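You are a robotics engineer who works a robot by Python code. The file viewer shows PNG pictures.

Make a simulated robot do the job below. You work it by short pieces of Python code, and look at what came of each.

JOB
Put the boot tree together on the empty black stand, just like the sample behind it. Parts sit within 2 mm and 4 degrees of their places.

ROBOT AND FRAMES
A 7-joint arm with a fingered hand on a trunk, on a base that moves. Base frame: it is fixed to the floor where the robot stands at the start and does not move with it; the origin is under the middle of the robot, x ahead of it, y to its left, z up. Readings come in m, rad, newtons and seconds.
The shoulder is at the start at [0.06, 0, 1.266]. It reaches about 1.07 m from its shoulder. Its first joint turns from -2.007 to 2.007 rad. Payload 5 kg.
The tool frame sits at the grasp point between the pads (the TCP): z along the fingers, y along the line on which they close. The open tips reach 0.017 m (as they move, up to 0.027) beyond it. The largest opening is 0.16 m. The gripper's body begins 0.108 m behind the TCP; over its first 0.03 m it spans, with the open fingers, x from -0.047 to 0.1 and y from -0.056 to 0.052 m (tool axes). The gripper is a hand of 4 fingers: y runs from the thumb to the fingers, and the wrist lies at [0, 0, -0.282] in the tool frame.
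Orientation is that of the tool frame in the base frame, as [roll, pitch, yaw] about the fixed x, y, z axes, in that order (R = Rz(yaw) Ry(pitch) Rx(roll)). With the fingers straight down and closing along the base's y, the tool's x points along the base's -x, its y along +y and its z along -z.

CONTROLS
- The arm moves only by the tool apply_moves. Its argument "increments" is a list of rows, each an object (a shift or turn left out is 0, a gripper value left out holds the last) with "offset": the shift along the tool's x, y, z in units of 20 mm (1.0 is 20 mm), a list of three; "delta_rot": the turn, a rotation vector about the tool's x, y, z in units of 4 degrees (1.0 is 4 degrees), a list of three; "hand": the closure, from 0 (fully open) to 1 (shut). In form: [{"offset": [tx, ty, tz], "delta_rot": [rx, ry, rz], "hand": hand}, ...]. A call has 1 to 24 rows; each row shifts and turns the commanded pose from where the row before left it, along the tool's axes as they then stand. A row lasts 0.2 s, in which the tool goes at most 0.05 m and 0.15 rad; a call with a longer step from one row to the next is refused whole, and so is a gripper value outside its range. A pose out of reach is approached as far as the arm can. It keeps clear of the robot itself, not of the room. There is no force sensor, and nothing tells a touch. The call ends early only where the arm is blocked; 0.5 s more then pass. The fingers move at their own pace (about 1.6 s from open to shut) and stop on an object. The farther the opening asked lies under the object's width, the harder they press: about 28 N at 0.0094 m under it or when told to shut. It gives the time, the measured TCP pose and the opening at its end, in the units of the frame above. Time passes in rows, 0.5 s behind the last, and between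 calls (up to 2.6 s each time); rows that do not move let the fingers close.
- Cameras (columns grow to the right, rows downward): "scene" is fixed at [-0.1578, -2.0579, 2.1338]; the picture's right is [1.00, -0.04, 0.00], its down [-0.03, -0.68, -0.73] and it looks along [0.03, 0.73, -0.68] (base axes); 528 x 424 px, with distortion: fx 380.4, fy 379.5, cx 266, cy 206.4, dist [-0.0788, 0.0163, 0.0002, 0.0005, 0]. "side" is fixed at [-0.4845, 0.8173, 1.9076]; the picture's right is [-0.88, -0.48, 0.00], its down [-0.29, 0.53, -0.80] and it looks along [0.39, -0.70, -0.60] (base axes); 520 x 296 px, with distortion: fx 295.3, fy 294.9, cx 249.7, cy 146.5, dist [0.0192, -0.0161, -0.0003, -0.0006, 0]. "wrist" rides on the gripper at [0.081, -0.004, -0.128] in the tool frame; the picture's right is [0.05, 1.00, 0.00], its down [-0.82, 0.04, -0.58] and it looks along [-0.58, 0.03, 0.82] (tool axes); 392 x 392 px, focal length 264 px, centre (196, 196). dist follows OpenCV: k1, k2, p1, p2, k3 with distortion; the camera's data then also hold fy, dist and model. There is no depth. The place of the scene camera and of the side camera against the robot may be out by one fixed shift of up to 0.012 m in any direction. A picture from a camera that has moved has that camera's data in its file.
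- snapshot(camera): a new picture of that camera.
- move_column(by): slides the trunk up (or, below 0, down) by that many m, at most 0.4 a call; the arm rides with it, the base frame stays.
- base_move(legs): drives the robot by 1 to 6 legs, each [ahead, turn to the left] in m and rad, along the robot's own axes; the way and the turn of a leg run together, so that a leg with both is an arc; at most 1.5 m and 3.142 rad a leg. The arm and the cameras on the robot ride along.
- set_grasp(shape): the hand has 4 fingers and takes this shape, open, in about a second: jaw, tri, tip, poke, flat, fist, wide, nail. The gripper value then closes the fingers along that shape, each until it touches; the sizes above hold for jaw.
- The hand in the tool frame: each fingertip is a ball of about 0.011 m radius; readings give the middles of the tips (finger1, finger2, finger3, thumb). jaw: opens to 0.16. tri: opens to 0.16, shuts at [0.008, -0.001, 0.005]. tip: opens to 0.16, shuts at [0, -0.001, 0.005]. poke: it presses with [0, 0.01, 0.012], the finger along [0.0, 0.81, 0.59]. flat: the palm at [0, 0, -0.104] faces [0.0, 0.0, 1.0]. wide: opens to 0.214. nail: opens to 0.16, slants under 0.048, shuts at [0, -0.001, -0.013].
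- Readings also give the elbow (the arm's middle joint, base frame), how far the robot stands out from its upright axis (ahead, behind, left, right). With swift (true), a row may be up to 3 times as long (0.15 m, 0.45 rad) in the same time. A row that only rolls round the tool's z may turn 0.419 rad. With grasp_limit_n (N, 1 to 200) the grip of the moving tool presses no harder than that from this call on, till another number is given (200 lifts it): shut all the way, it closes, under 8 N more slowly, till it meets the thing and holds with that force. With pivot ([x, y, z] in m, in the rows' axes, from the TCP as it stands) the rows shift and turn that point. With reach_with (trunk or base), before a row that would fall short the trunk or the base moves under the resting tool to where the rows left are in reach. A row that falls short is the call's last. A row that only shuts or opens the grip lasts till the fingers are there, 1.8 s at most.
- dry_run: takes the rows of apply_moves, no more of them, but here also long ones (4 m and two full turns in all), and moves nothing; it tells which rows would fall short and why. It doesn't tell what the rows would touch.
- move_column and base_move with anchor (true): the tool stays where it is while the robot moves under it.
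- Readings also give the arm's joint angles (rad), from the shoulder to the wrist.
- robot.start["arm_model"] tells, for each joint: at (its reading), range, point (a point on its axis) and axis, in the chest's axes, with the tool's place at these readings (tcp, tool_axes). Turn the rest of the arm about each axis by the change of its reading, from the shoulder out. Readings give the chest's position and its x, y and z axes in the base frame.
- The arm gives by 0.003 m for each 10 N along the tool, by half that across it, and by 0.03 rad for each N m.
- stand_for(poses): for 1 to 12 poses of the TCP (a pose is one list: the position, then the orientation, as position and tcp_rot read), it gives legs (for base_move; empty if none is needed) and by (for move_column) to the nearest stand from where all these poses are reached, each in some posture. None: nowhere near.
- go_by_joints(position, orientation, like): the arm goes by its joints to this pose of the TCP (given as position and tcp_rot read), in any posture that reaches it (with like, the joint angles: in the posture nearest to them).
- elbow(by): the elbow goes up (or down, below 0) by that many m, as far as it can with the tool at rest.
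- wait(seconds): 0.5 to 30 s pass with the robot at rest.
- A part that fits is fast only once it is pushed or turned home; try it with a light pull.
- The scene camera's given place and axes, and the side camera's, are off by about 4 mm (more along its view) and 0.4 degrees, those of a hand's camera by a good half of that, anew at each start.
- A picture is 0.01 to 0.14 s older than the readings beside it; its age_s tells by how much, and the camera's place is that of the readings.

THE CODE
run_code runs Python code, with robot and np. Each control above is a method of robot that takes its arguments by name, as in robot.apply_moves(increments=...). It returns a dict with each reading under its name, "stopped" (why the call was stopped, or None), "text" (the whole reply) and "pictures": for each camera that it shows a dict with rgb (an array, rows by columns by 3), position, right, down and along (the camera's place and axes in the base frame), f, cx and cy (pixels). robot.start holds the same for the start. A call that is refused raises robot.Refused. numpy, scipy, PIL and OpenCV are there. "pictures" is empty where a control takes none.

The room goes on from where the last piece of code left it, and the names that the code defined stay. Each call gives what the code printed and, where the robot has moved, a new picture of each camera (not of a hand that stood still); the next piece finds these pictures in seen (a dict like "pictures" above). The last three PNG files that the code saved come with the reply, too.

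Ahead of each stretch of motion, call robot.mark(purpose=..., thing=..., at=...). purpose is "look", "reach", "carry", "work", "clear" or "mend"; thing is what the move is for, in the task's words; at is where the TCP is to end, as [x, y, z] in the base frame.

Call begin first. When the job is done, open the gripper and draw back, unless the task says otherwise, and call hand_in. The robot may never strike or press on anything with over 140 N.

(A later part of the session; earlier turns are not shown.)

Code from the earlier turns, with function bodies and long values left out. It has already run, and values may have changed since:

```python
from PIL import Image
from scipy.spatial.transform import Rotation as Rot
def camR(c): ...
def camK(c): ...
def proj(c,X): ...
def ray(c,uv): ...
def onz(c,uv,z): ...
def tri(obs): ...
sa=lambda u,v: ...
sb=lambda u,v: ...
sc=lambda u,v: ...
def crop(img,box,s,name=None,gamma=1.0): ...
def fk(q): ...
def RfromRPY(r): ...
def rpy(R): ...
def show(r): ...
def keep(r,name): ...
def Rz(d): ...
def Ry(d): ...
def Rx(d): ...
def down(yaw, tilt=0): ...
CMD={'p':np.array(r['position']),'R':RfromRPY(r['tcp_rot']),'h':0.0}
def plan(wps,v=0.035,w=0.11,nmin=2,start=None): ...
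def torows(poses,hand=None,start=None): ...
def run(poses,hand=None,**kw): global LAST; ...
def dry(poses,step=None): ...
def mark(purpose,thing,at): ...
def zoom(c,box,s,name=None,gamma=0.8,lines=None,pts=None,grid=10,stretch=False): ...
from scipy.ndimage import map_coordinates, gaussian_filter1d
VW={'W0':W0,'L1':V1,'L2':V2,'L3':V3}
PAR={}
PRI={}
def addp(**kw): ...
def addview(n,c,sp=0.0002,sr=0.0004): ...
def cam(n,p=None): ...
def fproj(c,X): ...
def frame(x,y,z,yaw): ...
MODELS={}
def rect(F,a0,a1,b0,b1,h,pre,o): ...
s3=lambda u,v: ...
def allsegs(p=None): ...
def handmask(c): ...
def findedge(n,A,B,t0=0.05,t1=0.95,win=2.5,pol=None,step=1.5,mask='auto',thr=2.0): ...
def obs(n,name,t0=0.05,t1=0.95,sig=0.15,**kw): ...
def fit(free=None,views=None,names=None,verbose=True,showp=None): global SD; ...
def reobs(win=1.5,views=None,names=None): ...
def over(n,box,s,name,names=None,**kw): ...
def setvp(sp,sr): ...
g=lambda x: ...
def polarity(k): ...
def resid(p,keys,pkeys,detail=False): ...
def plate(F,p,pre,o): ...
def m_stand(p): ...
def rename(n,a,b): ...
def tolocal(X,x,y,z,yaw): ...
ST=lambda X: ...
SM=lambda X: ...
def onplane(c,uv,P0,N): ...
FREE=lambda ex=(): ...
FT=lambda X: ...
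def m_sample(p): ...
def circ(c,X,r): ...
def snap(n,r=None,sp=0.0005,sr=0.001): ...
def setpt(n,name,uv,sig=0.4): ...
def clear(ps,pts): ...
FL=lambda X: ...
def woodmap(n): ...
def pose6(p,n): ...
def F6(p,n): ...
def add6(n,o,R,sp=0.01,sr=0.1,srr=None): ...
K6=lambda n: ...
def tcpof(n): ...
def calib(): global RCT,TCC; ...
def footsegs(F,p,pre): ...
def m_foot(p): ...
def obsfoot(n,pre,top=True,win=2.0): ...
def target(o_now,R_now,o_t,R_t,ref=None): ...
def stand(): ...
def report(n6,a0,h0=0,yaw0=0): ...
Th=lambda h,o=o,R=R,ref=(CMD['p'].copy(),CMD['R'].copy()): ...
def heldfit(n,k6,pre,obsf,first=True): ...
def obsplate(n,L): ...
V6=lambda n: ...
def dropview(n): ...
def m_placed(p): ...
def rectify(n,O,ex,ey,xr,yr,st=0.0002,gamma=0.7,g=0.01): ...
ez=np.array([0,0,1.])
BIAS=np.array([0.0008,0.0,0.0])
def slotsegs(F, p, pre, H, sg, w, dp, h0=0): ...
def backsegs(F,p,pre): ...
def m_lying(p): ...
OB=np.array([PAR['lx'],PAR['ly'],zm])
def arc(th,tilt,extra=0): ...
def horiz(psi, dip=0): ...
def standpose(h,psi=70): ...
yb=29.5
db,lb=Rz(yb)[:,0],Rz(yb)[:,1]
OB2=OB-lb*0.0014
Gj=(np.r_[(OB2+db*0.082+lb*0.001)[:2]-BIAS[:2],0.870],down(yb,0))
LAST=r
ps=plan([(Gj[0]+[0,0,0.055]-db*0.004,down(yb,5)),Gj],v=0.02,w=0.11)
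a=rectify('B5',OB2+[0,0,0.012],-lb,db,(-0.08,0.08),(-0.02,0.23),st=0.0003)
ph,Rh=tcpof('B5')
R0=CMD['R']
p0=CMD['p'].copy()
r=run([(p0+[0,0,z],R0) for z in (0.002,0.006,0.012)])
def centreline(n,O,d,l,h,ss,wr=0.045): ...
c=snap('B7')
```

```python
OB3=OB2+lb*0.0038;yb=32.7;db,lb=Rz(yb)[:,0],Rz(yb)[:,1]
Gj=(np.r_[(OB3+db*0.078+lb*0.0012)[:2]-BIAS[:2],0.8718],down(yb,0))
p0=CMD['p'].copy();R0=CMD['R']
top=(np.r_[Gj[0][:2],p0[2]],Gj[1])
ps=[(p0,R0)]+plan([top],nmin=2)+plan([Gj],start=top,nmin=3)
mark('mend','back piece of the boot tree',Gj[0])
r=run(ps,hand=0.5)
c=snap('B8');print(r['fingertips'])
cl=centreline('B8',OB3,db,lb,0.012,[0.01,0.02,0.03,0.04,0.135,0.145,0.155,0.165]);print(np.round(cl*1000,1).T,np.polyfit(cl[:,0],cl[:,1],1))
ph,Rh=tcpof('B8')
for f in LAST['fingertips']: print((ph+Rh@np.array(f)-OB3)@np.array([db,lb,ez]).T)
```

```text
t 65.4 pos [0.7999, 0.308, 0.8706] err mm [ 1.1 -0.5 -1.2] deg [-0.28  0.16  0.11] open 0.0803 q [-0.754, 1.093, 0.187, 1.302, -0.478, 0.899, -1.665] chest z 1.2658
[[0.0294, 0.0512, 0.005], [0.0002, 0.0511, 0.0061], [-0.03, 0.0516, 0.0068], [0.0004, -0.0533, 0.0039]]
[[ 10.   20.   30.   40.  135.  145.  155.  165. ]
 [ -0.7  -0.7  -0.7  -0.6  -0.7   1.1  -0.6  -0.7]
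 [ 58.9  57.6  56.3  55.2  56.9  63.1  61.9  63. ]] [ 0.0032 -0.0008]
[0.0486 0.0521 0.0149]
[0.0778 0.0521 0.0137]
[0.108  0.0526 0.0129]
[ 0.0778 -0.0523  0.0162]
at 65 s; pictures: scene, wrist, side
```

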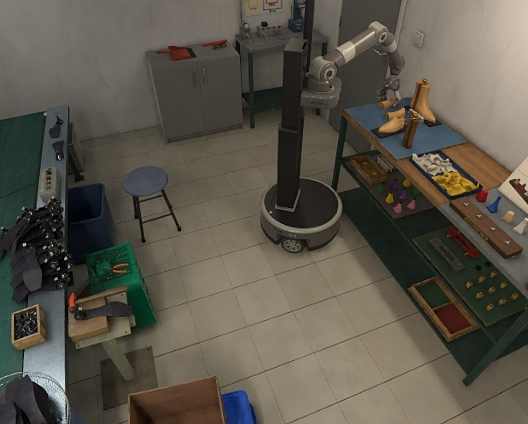

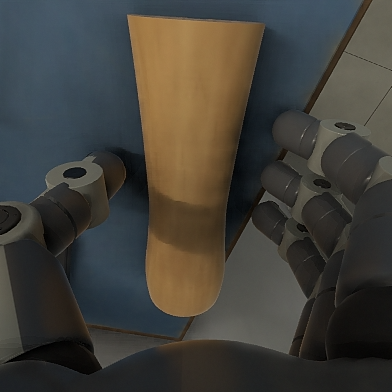

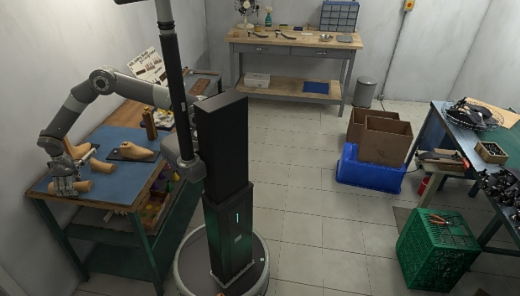

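```python
for n in('B5','B6','B8'): print(n,VW[n]['position'][2],tcpof(n)[0][2])
mark('mend','back piece of the boot tree',CMD['p'])
r=run([(CMD['p'],CMD['R'])],hand=1.0)
c=snap('B9');print(r['fingertips'],tcpof('B9')[0])
zoom(c,(50,0,350,340),3,'a.png',gamma=0.7);
```

```text
B5 0.9975 0.8704198708812813
B6 0.9984 0.8712989576686361
B8 0.9991 0.8720599053407625
t 67.4 pos [0.8002, 0.3075, 0.8707] err mm [ 1.4 -1.  -1.1] deg [-0.22  0.06  0.11] open 0.0487 q [-0.752, 1.093, 0.187, 1.304, -0.478, 0.897, -1.665] chest z 1.2658
[[0.0296, 0.0353, 0.0066], [0.0002, 0.0328, 0.005], [-0.0299, 0.0323, 0.0059], [0.0, -0.037, 0.0042]] [0.8001 0.308  0.8723]
at 67 s; pictures: scene, wrist, side, a.png
```

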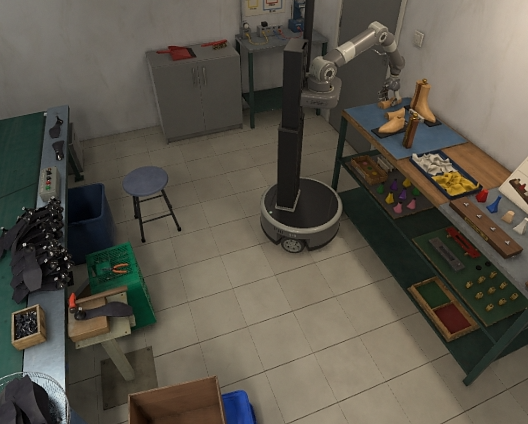

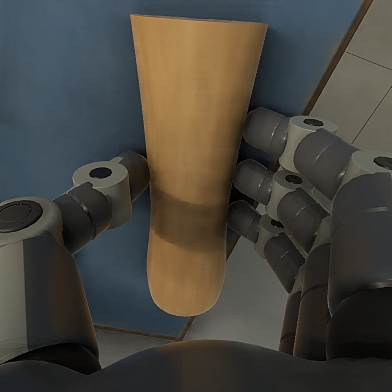

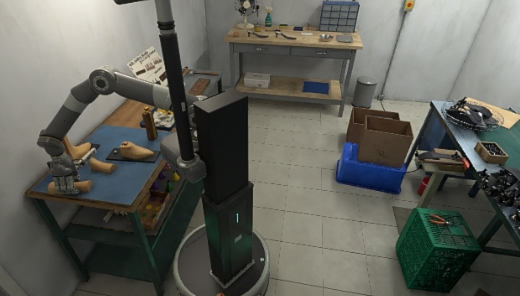

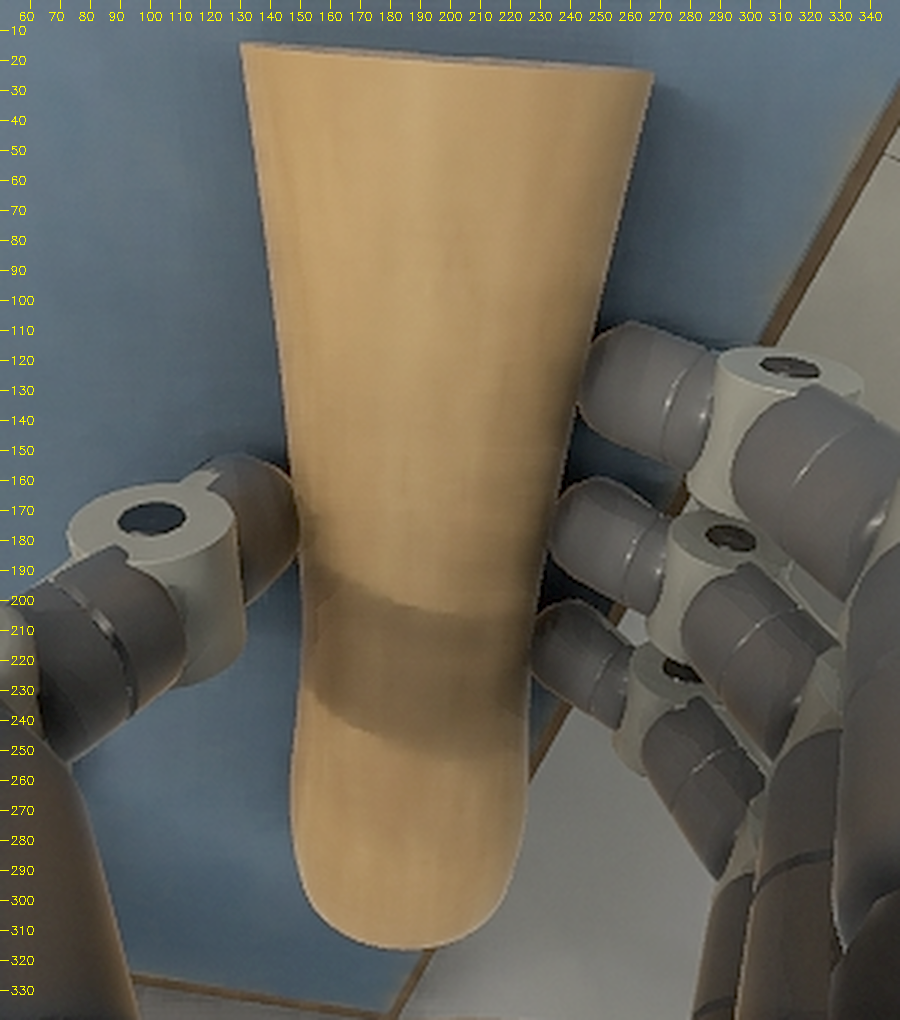

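```python
p0=CMD['p'].copy();R0=CMD['R']
mark('carry','back piece of the boot tree',p0+[0,0,0.012])
r=run([(p0+[0,0,z],R0) for z in (0.002,0.006,0.012)])
c=snap('B10');print(r['fingertips'])
Image.fromarray(np.hstack([zoom(VW[n],(50,0,350,340),2,gamma=0.7) for n in('B9','B10')])).save('a.png')
```

```text
t 68.5 pos [0.8002, 0.3101, 0.8908] err mm [1.4 1.6 7. ] deg [ 0.03 -0.32 -0.07] open 0.0372 q [-0.754, 1.059, 0.19, 1.316, -0.48, 0.915, -1.669] chest z 1.2661
[[0.0304, 0.027, 0.0048], [-0.0002, 0.025, 0.0037], [-0.0296, 0.023, 0.0038], [0.0008, -0.0234, 0.0002]]
at 68 s; pictures: scene, wrist, side, a.png
```

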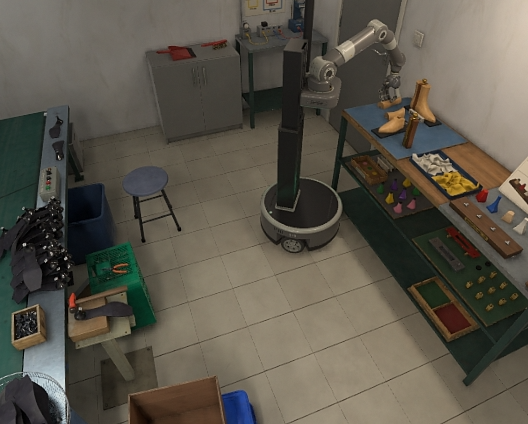

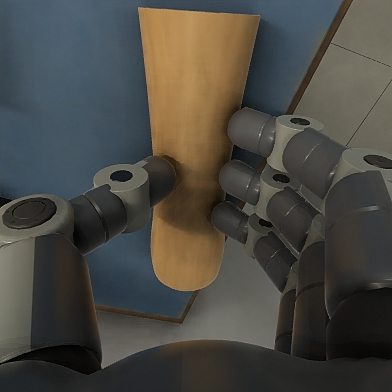

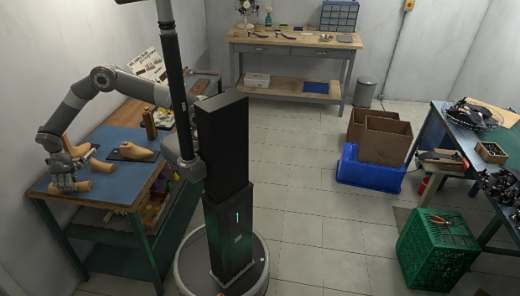

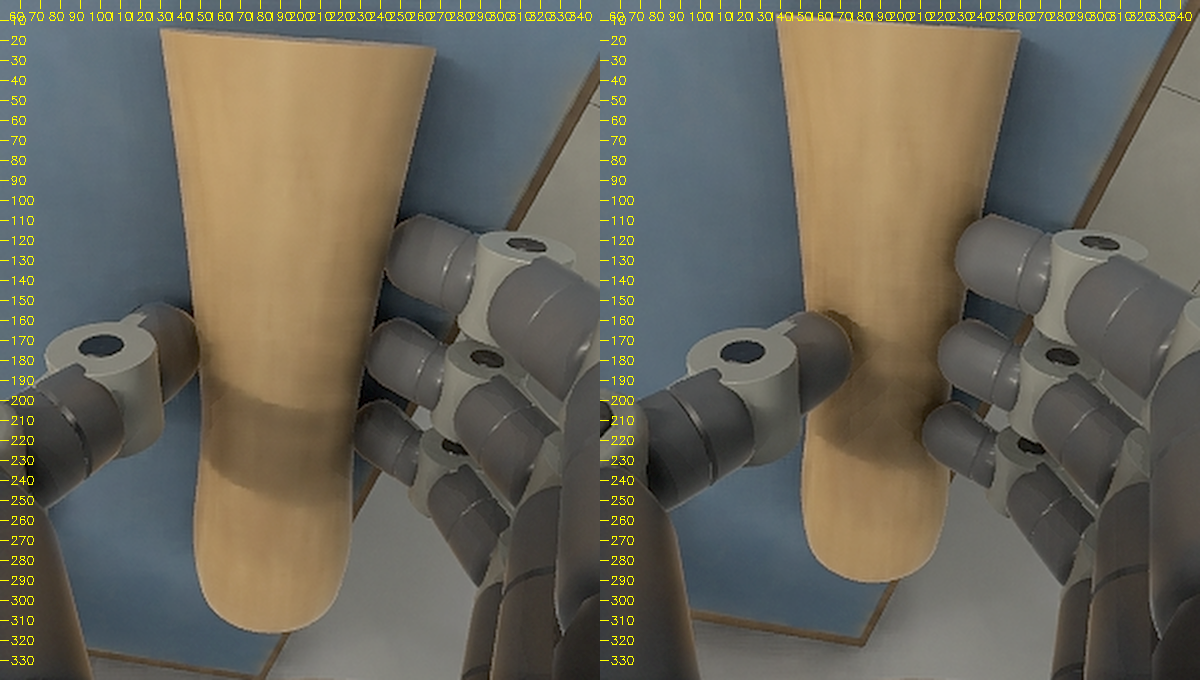

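```python
zm=PAR['sz']-PAR['sT']
E=[]
for n,L in {'B1':[(347,2),(322,58),(285,150),(250,232),(220,304)],'B5':[(376,2),(345,58),(317,108),(245,250),(205,330)],'B4':[(320,1),(270,80),(222,146)]}.items():
    for uv in L: X=onz(cam(n),uv,zm-0.001);E.append(X);print(n,X,X@Rz(18.4)[:,0],X@Rz(18.4)[:,1])
zoom(VW['B5'],(280,0,392,120),8,'a.png',gamma=0.7)
dropview('B10');c=snap('B10')
cl=centreline('B10',OB3,db,lb,0.012,[0.01,0.02,0.03,0.04,0.145,0.155,0.165]);print(np.round(cl*1000,1).T,np.polyfit(cl[:,0],cl[:,1],1))
zoom(VW['B10'],(0,0,392,392),2.0 and 2,'b.png',gamma=0.7);
print(onz(cam('B8'),(128,14),zm+0.015),onz(cam('B8'),(265,24),zm+0.015),OB3)
```

```text
B1 [0.5613 0.2856 0.8511] 0.622730144219937 0.0938558156708612
B1 [0.6029 0.298  0.8511] 0.6661398787212014 0.09244958474531965
B1 [0.693  0.3295 0.8511] 0.7616047830713912 0.09389852693687259
B1 [0.8159 0.3695 0.8511] 0.8907998216384497 0.09303448595443059
B1 [0.9852 0.4259 0.8511] 1.0692223182659093 0.09313307547710865
B5 [0.6925 0.3297 0.8511] 0.7611467139778059 0.09424789411977731
B5 [0.7153 0.3363 0.8511] 0.7848852005416557 0.09328708817355429
B5 [0.7404 0.3433 0.8511] 0.8109124565453378 0.09206116217199696
B5 [0.8502 0.3802 0.8511] 0.9267492219062642 0.09238302304950897
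B5 [0.9674 0.4201 0.8511] 1.0505288395832748 0.09330736420839651
B4 [0.7166 0.3348 0.8511] 0.7856200705630749 0.09154570652617658
B4 [0.7792 0.3598 0.8511] 0.8529528361318452 0.0954823478959713
B4 [0.8947 0.3977 0.8511] 0.974512807078693 0.09497609199371679
[[ 10.   20.   30.   40.  145.  155.  165. ]
 [  0.8   0.7   0.7   0.6   1.1   0.5   0.6]
 [ 58.1  56.6  55.5  54.2  61.4  61.7  62.7]] [-0.0001  0.0007]
[0.751  0.2407 0.8671] [0.7201 0.2897 0.8671] [0.7347 0.2654 0.8521]
at 68 s; pictures: a.png, b.png
```

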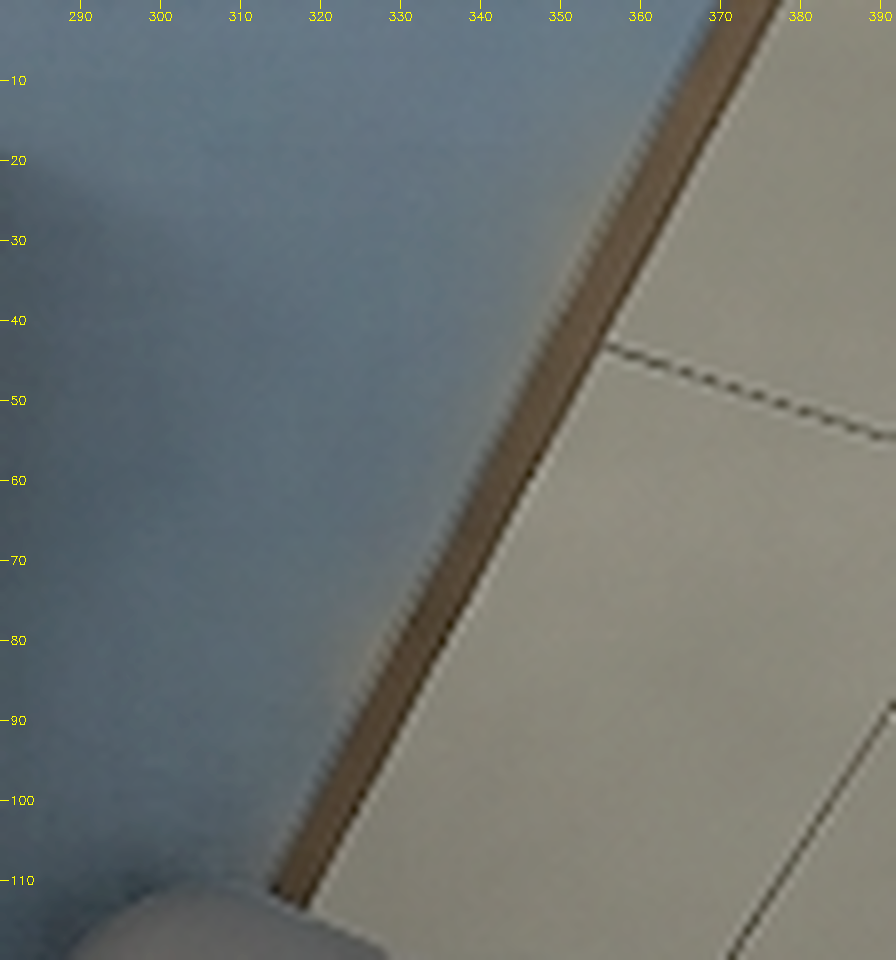

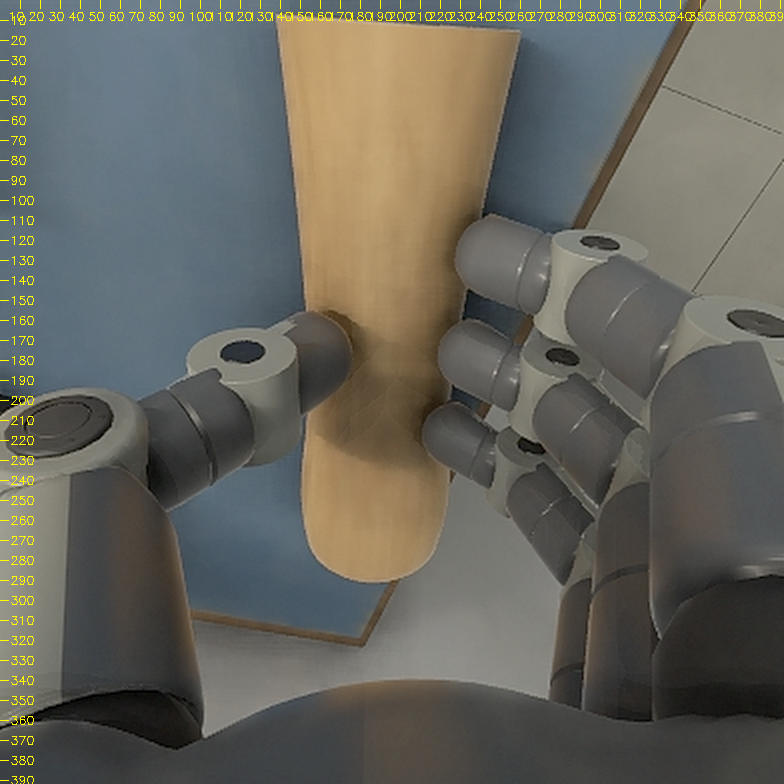

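```python
nn,tt=Rz(18.4)[:,0],Rz(18.4)[:,1];TE=0.0932
dirv=lambda a:Rz(a)[:,0]
def cradle(gam,th=0):
    # piece's top toward gam when lying; th: how far it is raised
    R=np.array([dirv(gam-90),ez,dirv(gam+180)]).T
    return Rot.from_rotvec(dirv(gam-90)*np.radians(th)).as_matrix()@R
print(cradle(125,90).round(2),down(-55,0).round(2))
Fs,Rs=stand();sy_=np.degrees(PAR['syaw'])
def seq(nE,gam):
    Ot=nn*nE+tt*TE+dirv(gam)*0.045+ez*zm
    D=(np.r_[(Ot-dirv(gam)*0.078)[:2],0.872],down(gam-180))
    up=(D[0]+ez*0.08+dirv(gam)*0.02,down(gam-180,8))
    pre=(Ot+dirv(gam)*0.06+ez*0.025,cradle(gam))
    mid=(Ot+dirv(gam)*0.05+ez*0.09,(Rot.from_matrix(up[1])*Rot.from_rotvec(Rot.from_matrix(up[1].T@pre[1]).as_rotvec()*0.6)).as_matrix())
    g=(Ot-dirv(gam)*0.015+ez*0.02,cradle(gam))
    pv=Ot-dirv(gam)*0.19
    arcs=[(pv+Rot.from_rotvec(dirv(gam-90)*np.radians(t)).apply(g[0]-pv),cradle(gam,t)) for t in(30,60)]
    return [D,up,mid,pre,g]+arcs+[(np.array([0.76,0.12,1.09]),cradle(165,90)),(Fs(0.1,0,0.21),cradle(sy_+180,90)),(Fs(0.1,0,0.175),cradle(sy_+180,90))]
for nE,gam in((0.66,125),(0.62,125),(0.62,135),(0.70,120)):
    print(nE,gam);dry(seq(nE,gam),1)
```

```text
[[ 0.82  0.57  0.  ]
 [ 0.57 -0.82 -0.  ]
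 [ 0.    0.   -1.  ]] [[-0.57  0.82  0.  ]
 [ 0.82  0.57  0.  ]
 [ 0.    0.   -1.  ]]
0.66 125
would fall short: row 4 (row 4: the arm would meet the robot's body; short by 0.006 m and 0.07 rad; another posture of the arm reaches the last pose; with reach_with the robot looks for a place from which the rows are in reach)
fingertips at the last pose, as now bent (base frame): [[0.848, 0.056, 1.033], [0.858, 0.028, 1.034], [0.868, -0.001, 1.034], [0.813, 0.009, 1.037]]
0.62 125
every row is in reach
fingertips at the last pose, as now bent (base frame): [[0.848, 0.056, 1.033], [0.858, 0.028, 1.034], [0.868, -0.001, 1.034], [0.813, 0.009, 1.037]]
0.62 135
every row is in reach
fingertips at the last pose, as now bent (base frame): [[0.848, 0.056, 1.033], [0.858, 0.028, 1.034], [0.867, -0.001, 1.034], [0.813, 0.009, 1.038]]
0.7 120
would fall short: row 4, 5 (row 4: the arm would meet the robot's body; short by 0.016 m and 0.192 rad; another posture of the arm reaches the last pose; with reach_with the robot looks for a place from which the rows are in reach)
fingertips at the last pose, as now bent (base frame): [[0.848, 0.056, 1.033], [0.858, 0.028, 1.034], [0.868, -0.001, 1.034], [0.813, 0.009, 1.037]]
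at 68 s; pictures: scene, wrist, side
```

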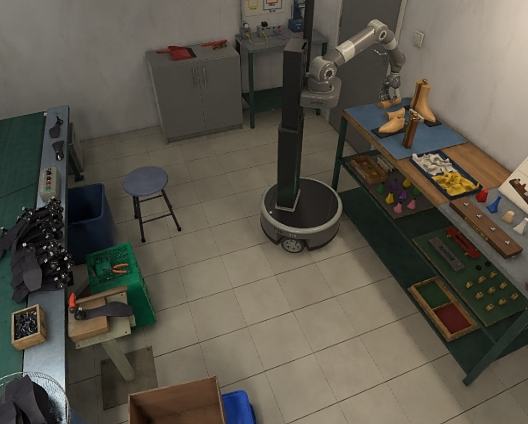

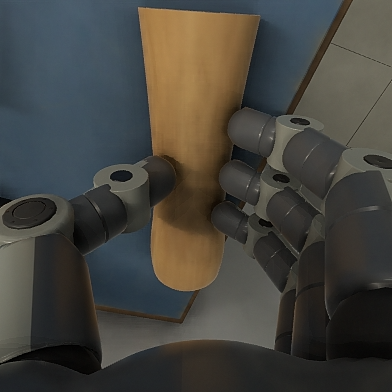

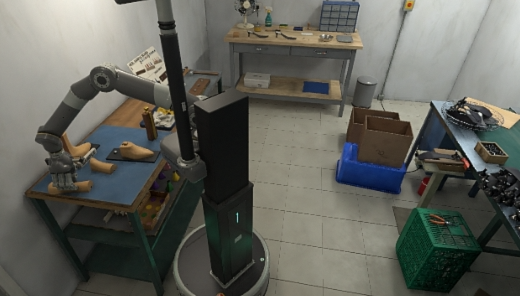

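```python
GAM=132;NE=0.62
Ot=nn*NE+tt*TE+dirv(GAM)*0.045+ez*zm
ZD=0.8728
p0=CMD['p'].copy();R0=CMD['R']
g=(np.r_[p0[:2]+lb[:2]*0.0005,ZD],R0)
mark('mend','back piece of the boot tree',g[0])
r=run([(p0,R0),(p0,R0),(p0-[0,0,0.002],R0),(p0-[0,0,0.007],R0),g],hand=0.56)
r=run([g],hand=0.712);print(r['fingertips'])
D=(np.r_[(Ot-dirv(GAM)*0.078)[:2]-BIAS[:2],ZD],down(GAM-180))
ps=plan([(np.array([0.745,0.275,ZD]),down(29)),(np.array([0.67,0.252,ZD]),down(5)),(np.array([0.612,0.252,ZD]),down(-28)),D],v=0.016,w=0.085)
print(len(ps))
if 0.044<r['opening']<0.056:
    mark('carry','back piece of the boot tree',D[0])
    r=run(ps);c=snap('B11');print(r['fingertips'])
    zoom(c,(0,0,392,392),3,'a.png',gamma=0.7);
```

```text
t 71.2 pos [0.7979, 0.3087, 0.8721] err mm [-0.7 -0.2 -0.7] deg [-0.15  0.17  0.11] open 0.0711 q [-0.754, 1.089, 0.188, 1.307, -0.48, 0.897, -1.662] chest z 1.2661
t 72.3 pos [0.7983, 0.3085, 0.8721] err mm [-0.3 -0.4 -0.7] deg [-0.09  0.08  0.11] open 0.0499 q [-0.752, 1.089, 0.188, 1.307, -0.48, 0.895, -1.662] chest z 1.2661
[[0.0302, 0.035, 0.0061], [0.0001, 0.0348, 0.0063], [-0.0304, 0.0339, 0.0058], [-0.0002, -0.0374, 0.0033]]
22
t 77.1 pos [0.581, 0.2568, 0.8729] err mm [ 0.8 -2.8  0.1] deg [ 0.1  -0.11  0.3 ] open 0.0495 q [-1.134, 0.766, -0.112, 2.073, 0.166, 0.36, -0.321] chest z 1.266
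[[0.0302, 0.035, 0.0061], [0.0001, 0.0348, 0.0063], [-0.0304, 0.0339, 0.0058], [-0.0002, -0.0374, 0.0033]]
at 77 s; pictures: scene, wrist, side, a.png
```

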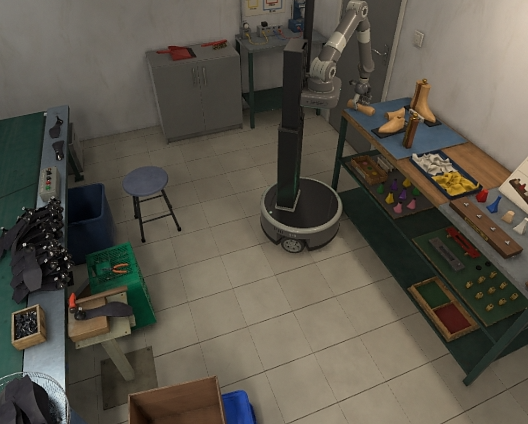

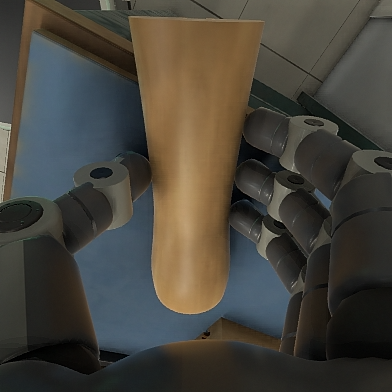

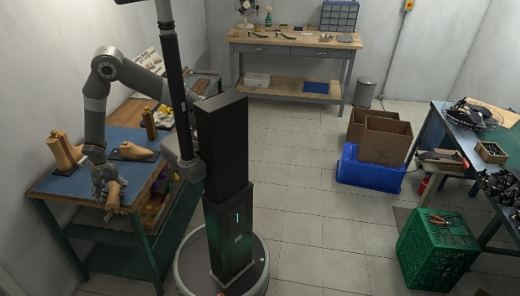

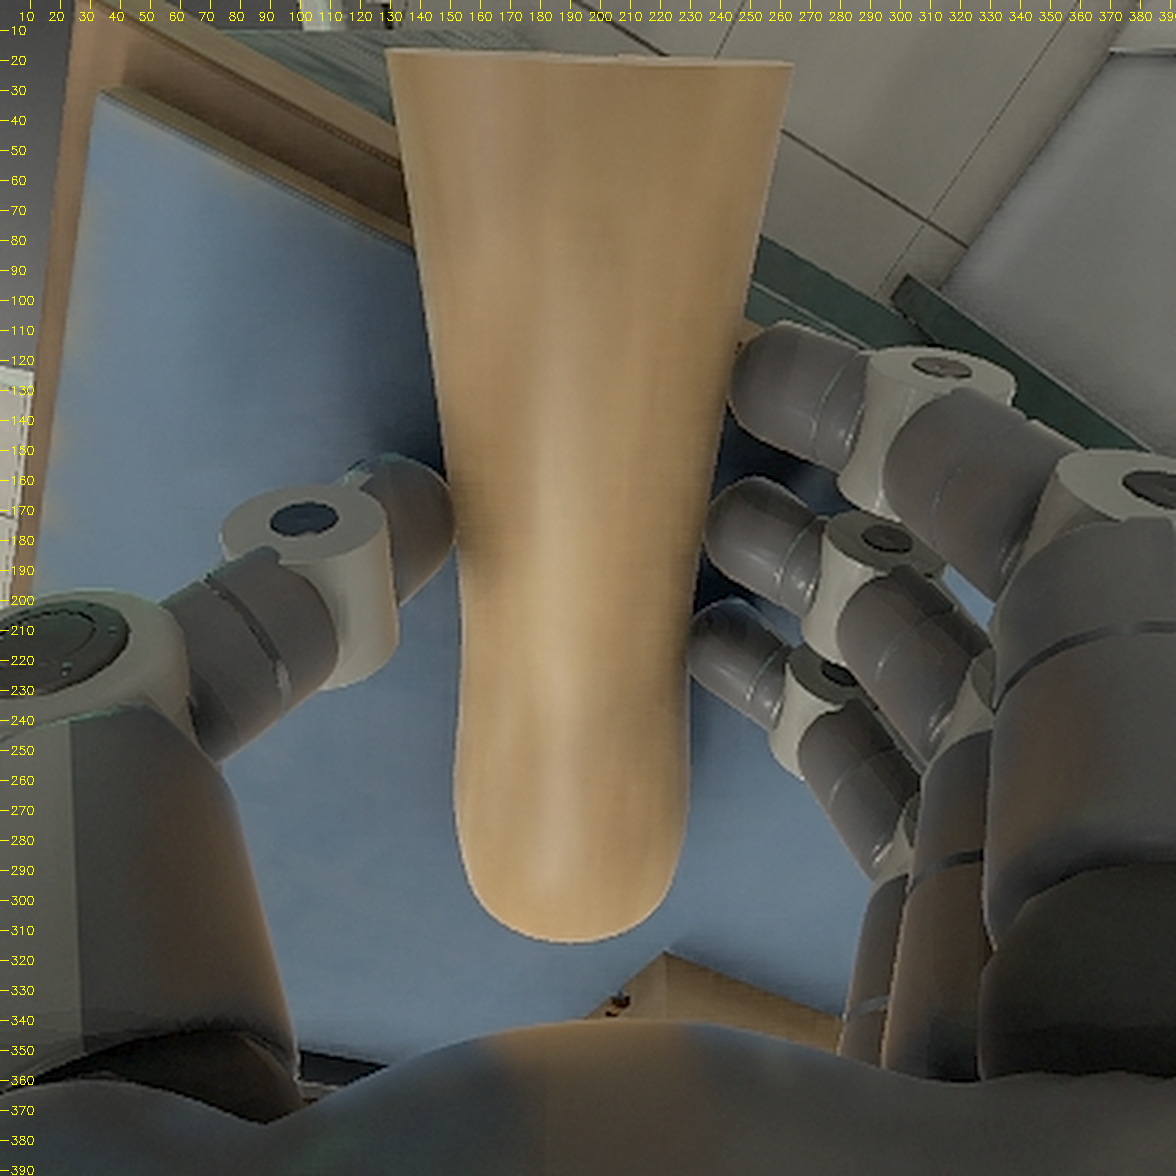

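```python
cb=cam('B11')
for uv in [(37,29.5),(137,82),(41,20),(136,75),(134,54),(132,43),(246,106)]:
    X=onz(cb,uv,zm-0.001);print(uv,X@nn,X@tt)
A=onz(cb,(128.5,16),zm+0.018);B=onz(cb,(264.5,21),zm+0.018);print(A,B,(A+B)/2,Ot)
d2,l2=dirv(GAM-180),dirv(GAM-90)
cl=centreline('B11',Ot,d2,l2,0.012,[0.05,0.145,0.155,0.165]);print(np.round(cl*1000,1).T)
Image.fromarray(rectify('B11',Ot+[0,0,0.0],-l2,d2,(-0.1,0.1),(-0.02,0.12),st=0.0002)).save('b.png')
Image.fromarray(rectify('B11',Ot+[0,0,0.012],-l2,d2,(-0.06,0.06),(-0.02,0.22),st=0.00025)).save('a.png')
```

```text
(37, 29.5) 0.5327742434586178 0.09275178747687489
(137, 82) 0.5838920297040517 0.09179846818116306
(41, 20) 0.5339163706179247 0.09761050098975481
(136, 75) 0.5822536406487638 0.09486004742987486
(134, 54) 0.5780560165763019 0.10377697005570505
(132, 43) 0.575568075767966 0.1079534669317001
(246, 106) 0.6431507306721133 0.10732782815242196
[0.5066 0.2948 0.8701] [0.5478 0.3337 0.8701] [0.5272 0.3142 0.8701] [0.5288 0.3176 0.8521]
[[ 50.  145.  155.  165. ]
 [ -0.6   0.4   0.7   1. ]
 [ 56.5  57.6  60.1  61.3]]
at 77 s; pictures: b.png, a.png
```

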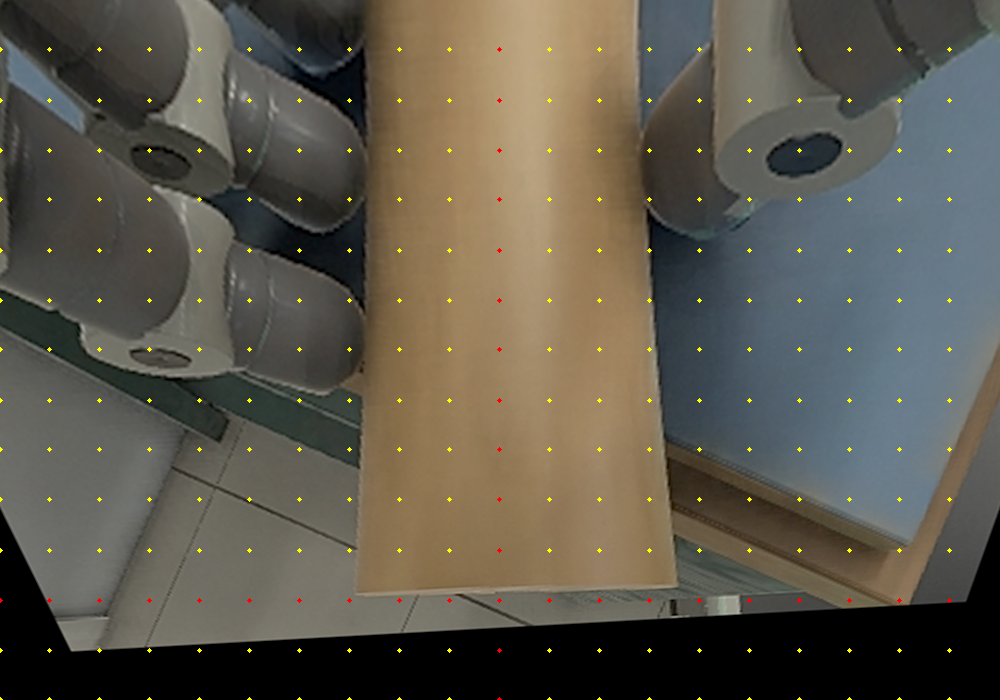

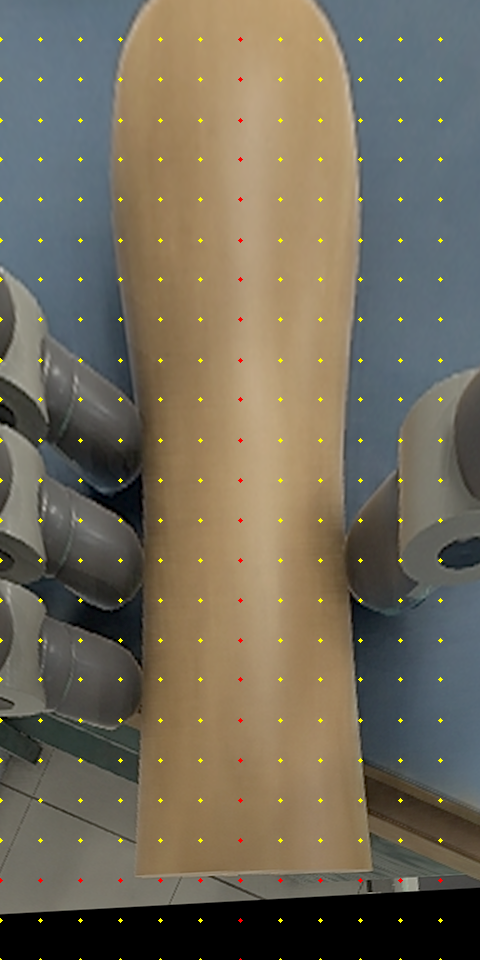

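```python
GAM=132.9;dg=dirv(GAM)
Ot2=np.r_[((A+B)/2)[:2],zm-0.0008]+dg*0.008
p0=CMD['p'].copy();R0=CMD['R'];p1=p0+dg*0.008
def slerp(Ra,Rb,f): return Ra@Rot.from_rotvec(Rot.from_matrix(Ra.T@Rb).as_rotvec()*f).as_matrix()
pre=(Ot2+dg*0.035+ez*0.0205,cradle(GAM))
wps=[(p1+ez*0.035+dg*0.04,slerp(R0,pre[1],0.06)),(Ot2+dg*0.03+ez*0.075,slerp(R0,pre[1],0.45)),(Ot2+dg*0.055+ez*0.04,slerp(R0,pre[1],0.85)),pre]
ps=plan(wps,v=0.028,w=0.125,start=(p1+ez*0.003,R0))
def handpts(op):
    h=op/2+0.0115;L=[]
    for x in(0.03,0,-0.03): L+=[((x,h,0.006),0.0125),((x,h+0.02,-0.013),0.015),((x,h+0.035,-0.045),0.015),((x,0.045,-0.1),0.02)]
    L+=[((0,-h,0.004),0.0135),((0,-h-0.02,-0.015),0.017),((0,-h-0.04,-0.045),0.02),((0,-0.05,-0.1),0.022),((0.08,0,-0.125),0.022),((0,0,-0.15),0.055),((0,0,-0.22),0.05),((0,0,-0.282),0.06)]
    return np.array([a for a,b in L]),np.array([b for a,b in L])
def sdbox(X,O,R,lo,hi):
    Y=(X-O)@R;q=np.maximum(np.array(lo)-Y,Y-np.array(hi));return np.linalg.norm(np.maximum(q,0),axis=-1)+np.minimum(q.max(-1),0)
TABLE=(np.zeros(3),Rz(18.4),(0.513,-2,0.0),(1.09,0.097,zm))
def gaps(ps,op,boxes):
    Hp,Hr=handpts(op);return {k:np.round([1000*(sdbox(p+Hp@R.T,*b)-Hr).min() for p,R in ps]).astype(int) for k,b in boxes.items()}
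PIECE=(Ot2,Rz(GAM+180),(0,-0.03,0),(0.19,0.03,0.041))
print(len(ps),gaps(ps,0.08,dict(table=TABLE,piece=PIECE)))
dry([(p1,R0)]+ps+[(Ot2-dg*0.017+ez*0.0205,cradle(GAM))])
```

```text
20 {'table': array([13, 26, 35, 38, 42, 48, 54, 59, 63, 67, 70, 72, 75, 77, 79, 79, 77, 69, 61, 57]), 'piece': array([ 6,  6,  7,  8,  7, 10, 16, 23, 29, 34, 39, 43, 46, 48, 48, 48, 45, 38, 32, 30])}
every row is in reach
fingertips at the last pose, as now bent (base frame): [[0.56, 0.323, 0.906], [0.538, 0.302, 0.906], [0.516, 0.282, 0.905], [0.536, 0.304, 0.834]]
at 77 s; pictures: scene, wrist, side
```

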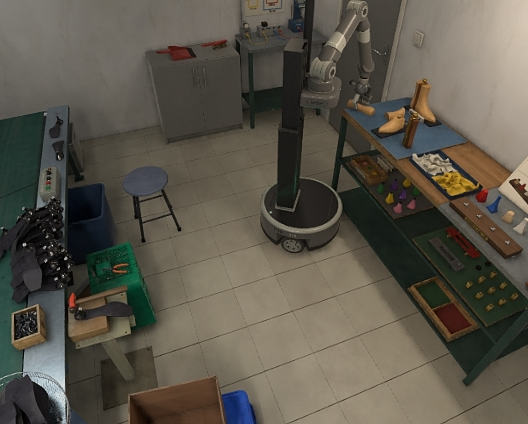

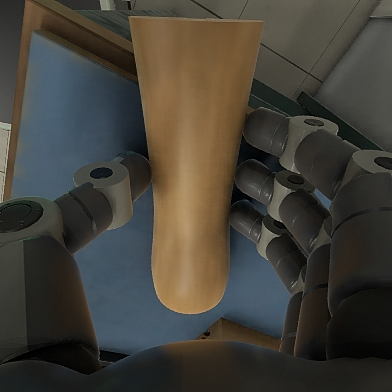

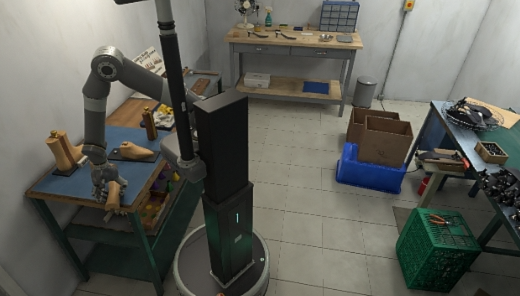

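```python
mark('carry','back piece of the boot tree',p1)
r=run([(p0+dg*0.003,R0),(p1,R0)])
mark('reach','back piece of the boot tree',pre[0])
r=run([(p1,R0),(p1+ez*0.001,R0),(p1+ez*0.003,R0)]+ps,hand=0.41)
c=snap('B12');print(r['fingertips'])
PAR.update(lx=Ot2[0],ly=Ot2[1],lyaw=np.radians(GAM-180))
addp(l2x=(Ot2[0],.005),l2y=(Ot2[1],.005),l2yaw=(np.radians(GAM-180),0.02))
PAR.update(lx=OB[0],ly=OB[1],lyaw=np.radians(29.22))
def m_lying(p):
    o={}
    for pre_,k in(('L','l'),('U','l2')):
        d,l=Rz(np.degrees(p[k+'yaw']))[:,0],Rz(np.degrees(p[k+'yaw']))[:,1];O=np.array([p[k+'x'],p[k+'y'],p['sz']-p['sT']+p['fdz']])
        o.update(backsegs(lambda a,b,h:O+ez*a+l*b+d*(p['BH']-h),p,pre_))
    return o
MODELS['lying']=m_lying
over('B12',(0,0,392,392),3,'a.png',names=['U'],gamma=0.7);
```

```text
t 77.7 pos [0.5762, 0.2633, 0.8726] err mm [ 1.5 -2.2 -0.2] deg [ 0.14 -0.07  0.01] open 0.0495 q [-1.155, 0.766, -0.115, 2.073, 0.171, 0.361, -0.302] chest z 1.266
t 85.3 pos [0.497, 0.3454, 0.8704] err mm [-0.9 -0.3 -1.4] deg [ 0.09  0.09 -0.1 ] open 0.093 q [-1.819, 1.639, -0.087, 1.023, -1.691, 2.334, 1.871] chest z 1.2676
[[0.0304, 0.0573, 0.0065], [0.0003, 0.057, 0.0061], [-0.0304, 0.0582, 0.007], [0.0003, -0.0606, 0.0041]]
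at 85 s; pictures: scene, wrist, side, a.png
```

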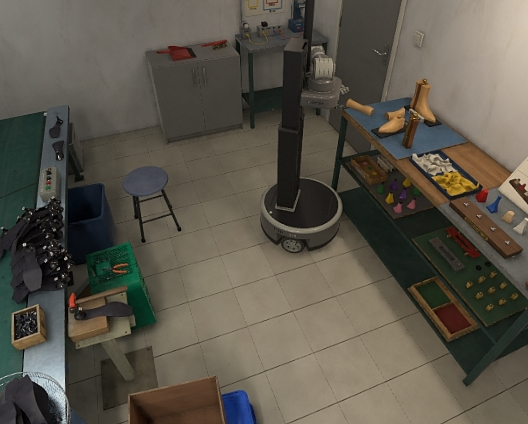

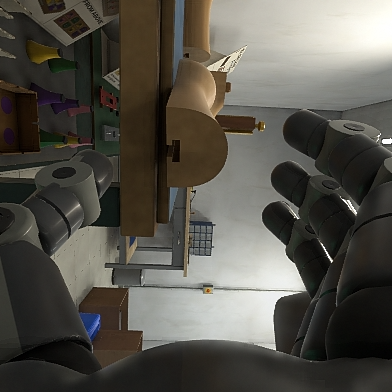

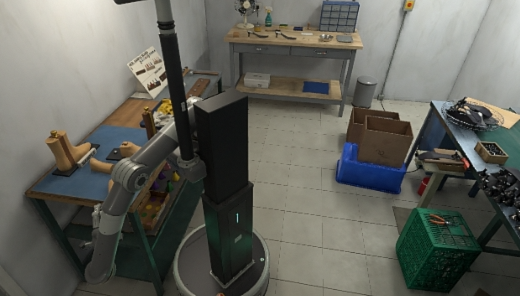

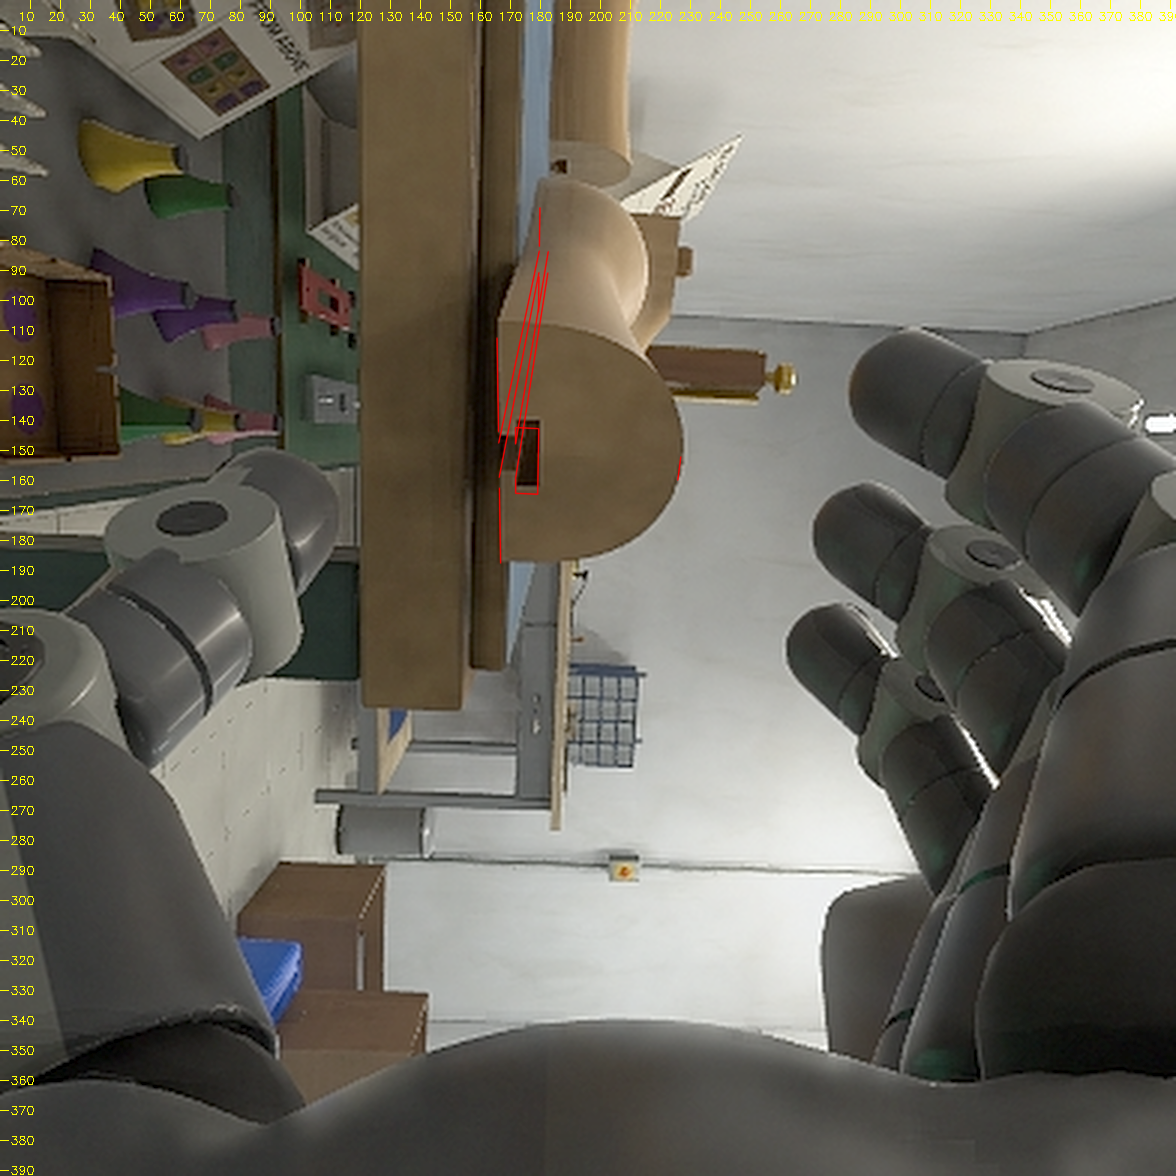

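```python
zoom(VW['B12'],(110,95,240,245),7,'a.png',gamma=0.55)
VW['B12']['mask']=None
setpt('B12','UcL',(166.3,106.7),0.7);setpt('B12','UTL',(179.8,140.2),0.6);setpt('B12','UTR',(179.8,162.2),0.6)
obs('B12','Uapex',0,1,win=3,sig=0.4,step=0.7)
A_=np.array([0.5272,0.3142,0]);
PRI['l2x']=(Ot2[0],0.0015);PRI['l2y']=(Ot2[1],0.0015);PRI['l2yaw']=(np.radians(GAM-180),0.005)
fit(free=['l2x','l2y','l2yaw']+V6('B12'),views=['B12'])
Ot3=np.array([PAR['l2x'],PAR['l2y'],zm-0.0008]);print((Ot3-Ot2)@np.array([dg,dirv(GAM+90)]).T)
c12=cam('B12')
for nm,o in {'board corner':[(c12,(167.5,222.5)),(cb,(36,29))],'bench corner':[(c12,(154,236)),(cb,(32,-7))]}.items():
    X,e=tri(o);print(nm,X@nn,X@tt,X[2]-zm,e)
for uv in [(154,236),(120.5,236)]:
    X=onplane(c12,uv,nn*0.513,nn);print(X@tt,X[2]-zm)
for uv in [(134,54),(132,43),(246,106),(70,10),(60,18)]:
    X=onz(cb,uv,zm-0.011);print(uv,X@nn,X@tt)
```

```text
cost 2.4 B12:Uapex=0.16/0.31(11)
l2x=523.11±0.64  l2y=320.87±1.06  l2yaw=-47.10±0.28d
[-0.0003 -0.0015]
board corner 0.5325312345814558 0.09225605279199338 -0.0023793913253928878 [array([0.2, 0.8]), array([1.7, 1.1])]
bench corner 0.5238927324050904 0.1041922086787399 -0.012845541681590578 [array([0.2, 0.5]), array([1. , 0.8])]
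0.07208336074574696 -0.017080414394428978
0.07545886162630698 -0.049034828124520646
(134, 54) 0.5768094628256909 0.10180583036327714
(132, 43) 0.5741573011187152 0.10625800424406438
(246, 106) 0.6462008677469832 0.10559106907935267
(70, 10) 0.5419734396853834 0.10603558435463178
(60, 18) 0.5381628923703765 0.10041260817480223
at 85 s; pictures: a.png
```

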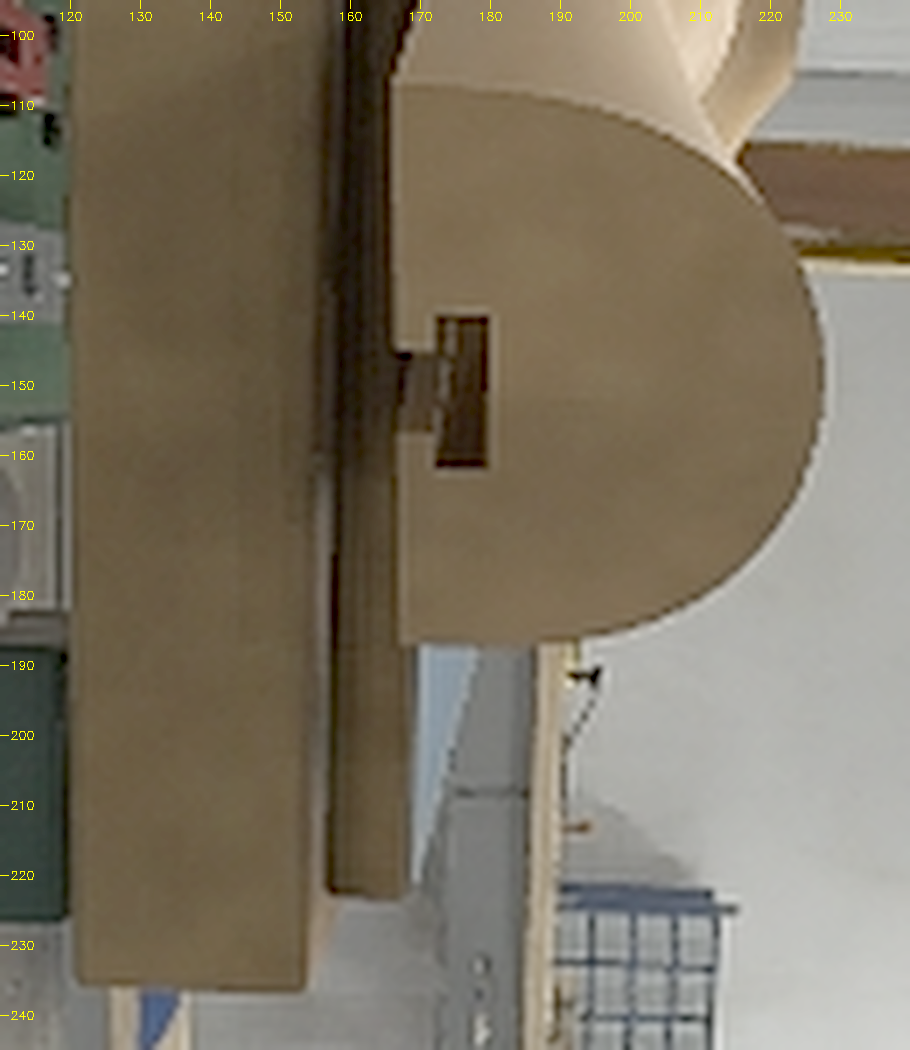

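```python
calib();ph,Rh=tcpof('B12');eb_=ph-CMD['p'];print(eb_*1000)
G=(Ot3-dg*0.015+ez*0.0200-eb_*0.8,cradle(GAM))
mark('reach','back piece of the boot tree',G[0])
r=run(plan([G],v=0.016),hand=0.55)
c=snap('B13');print(r['fingertips'])
ph,Rh=tcpof('B13')
for f in LAST['fingertips']: X=ph+Rh@np.array(f);print((X-Ot3)@np.array([-dg,dirv(GAM-90),ez]).T,X@tt)
over('B13',(0,0,392,392),3,'a.png',names=['U'],gamma=0.7);
```

```text
[-0.0641  0.5311 -2.6192]
t 87.0 pos [0.5346, 0.3086, 0.8733] err mm [ 1.2 -0.9 -0.1] deg [0.18 0.24 0.01] open 0.0715 q [-1.721, 1.571, -0.031, 1.194, -1.714, 2.218, 2.035] chest z 1.2655
[[0.0299, 0.0463, 0.007], [-0.0002, 0.0459, 0.0062], [-0.0298, 0.0469, 0.0059], [-0.0006, -0.0483, 0.0037]]
[0.0244 0.03   0.0673] 0.12961445655718093
[ 0.0236 -0.0001  0.0669] 0.11785735689750551
[ 0.0233 -0.0297  0.068 ] 0.10584950431104231
[ 0.0208 -0.0007 -0.0273] 0.12018211836786892
at 87 s; pictures: scene, wrist, side, a.png
```

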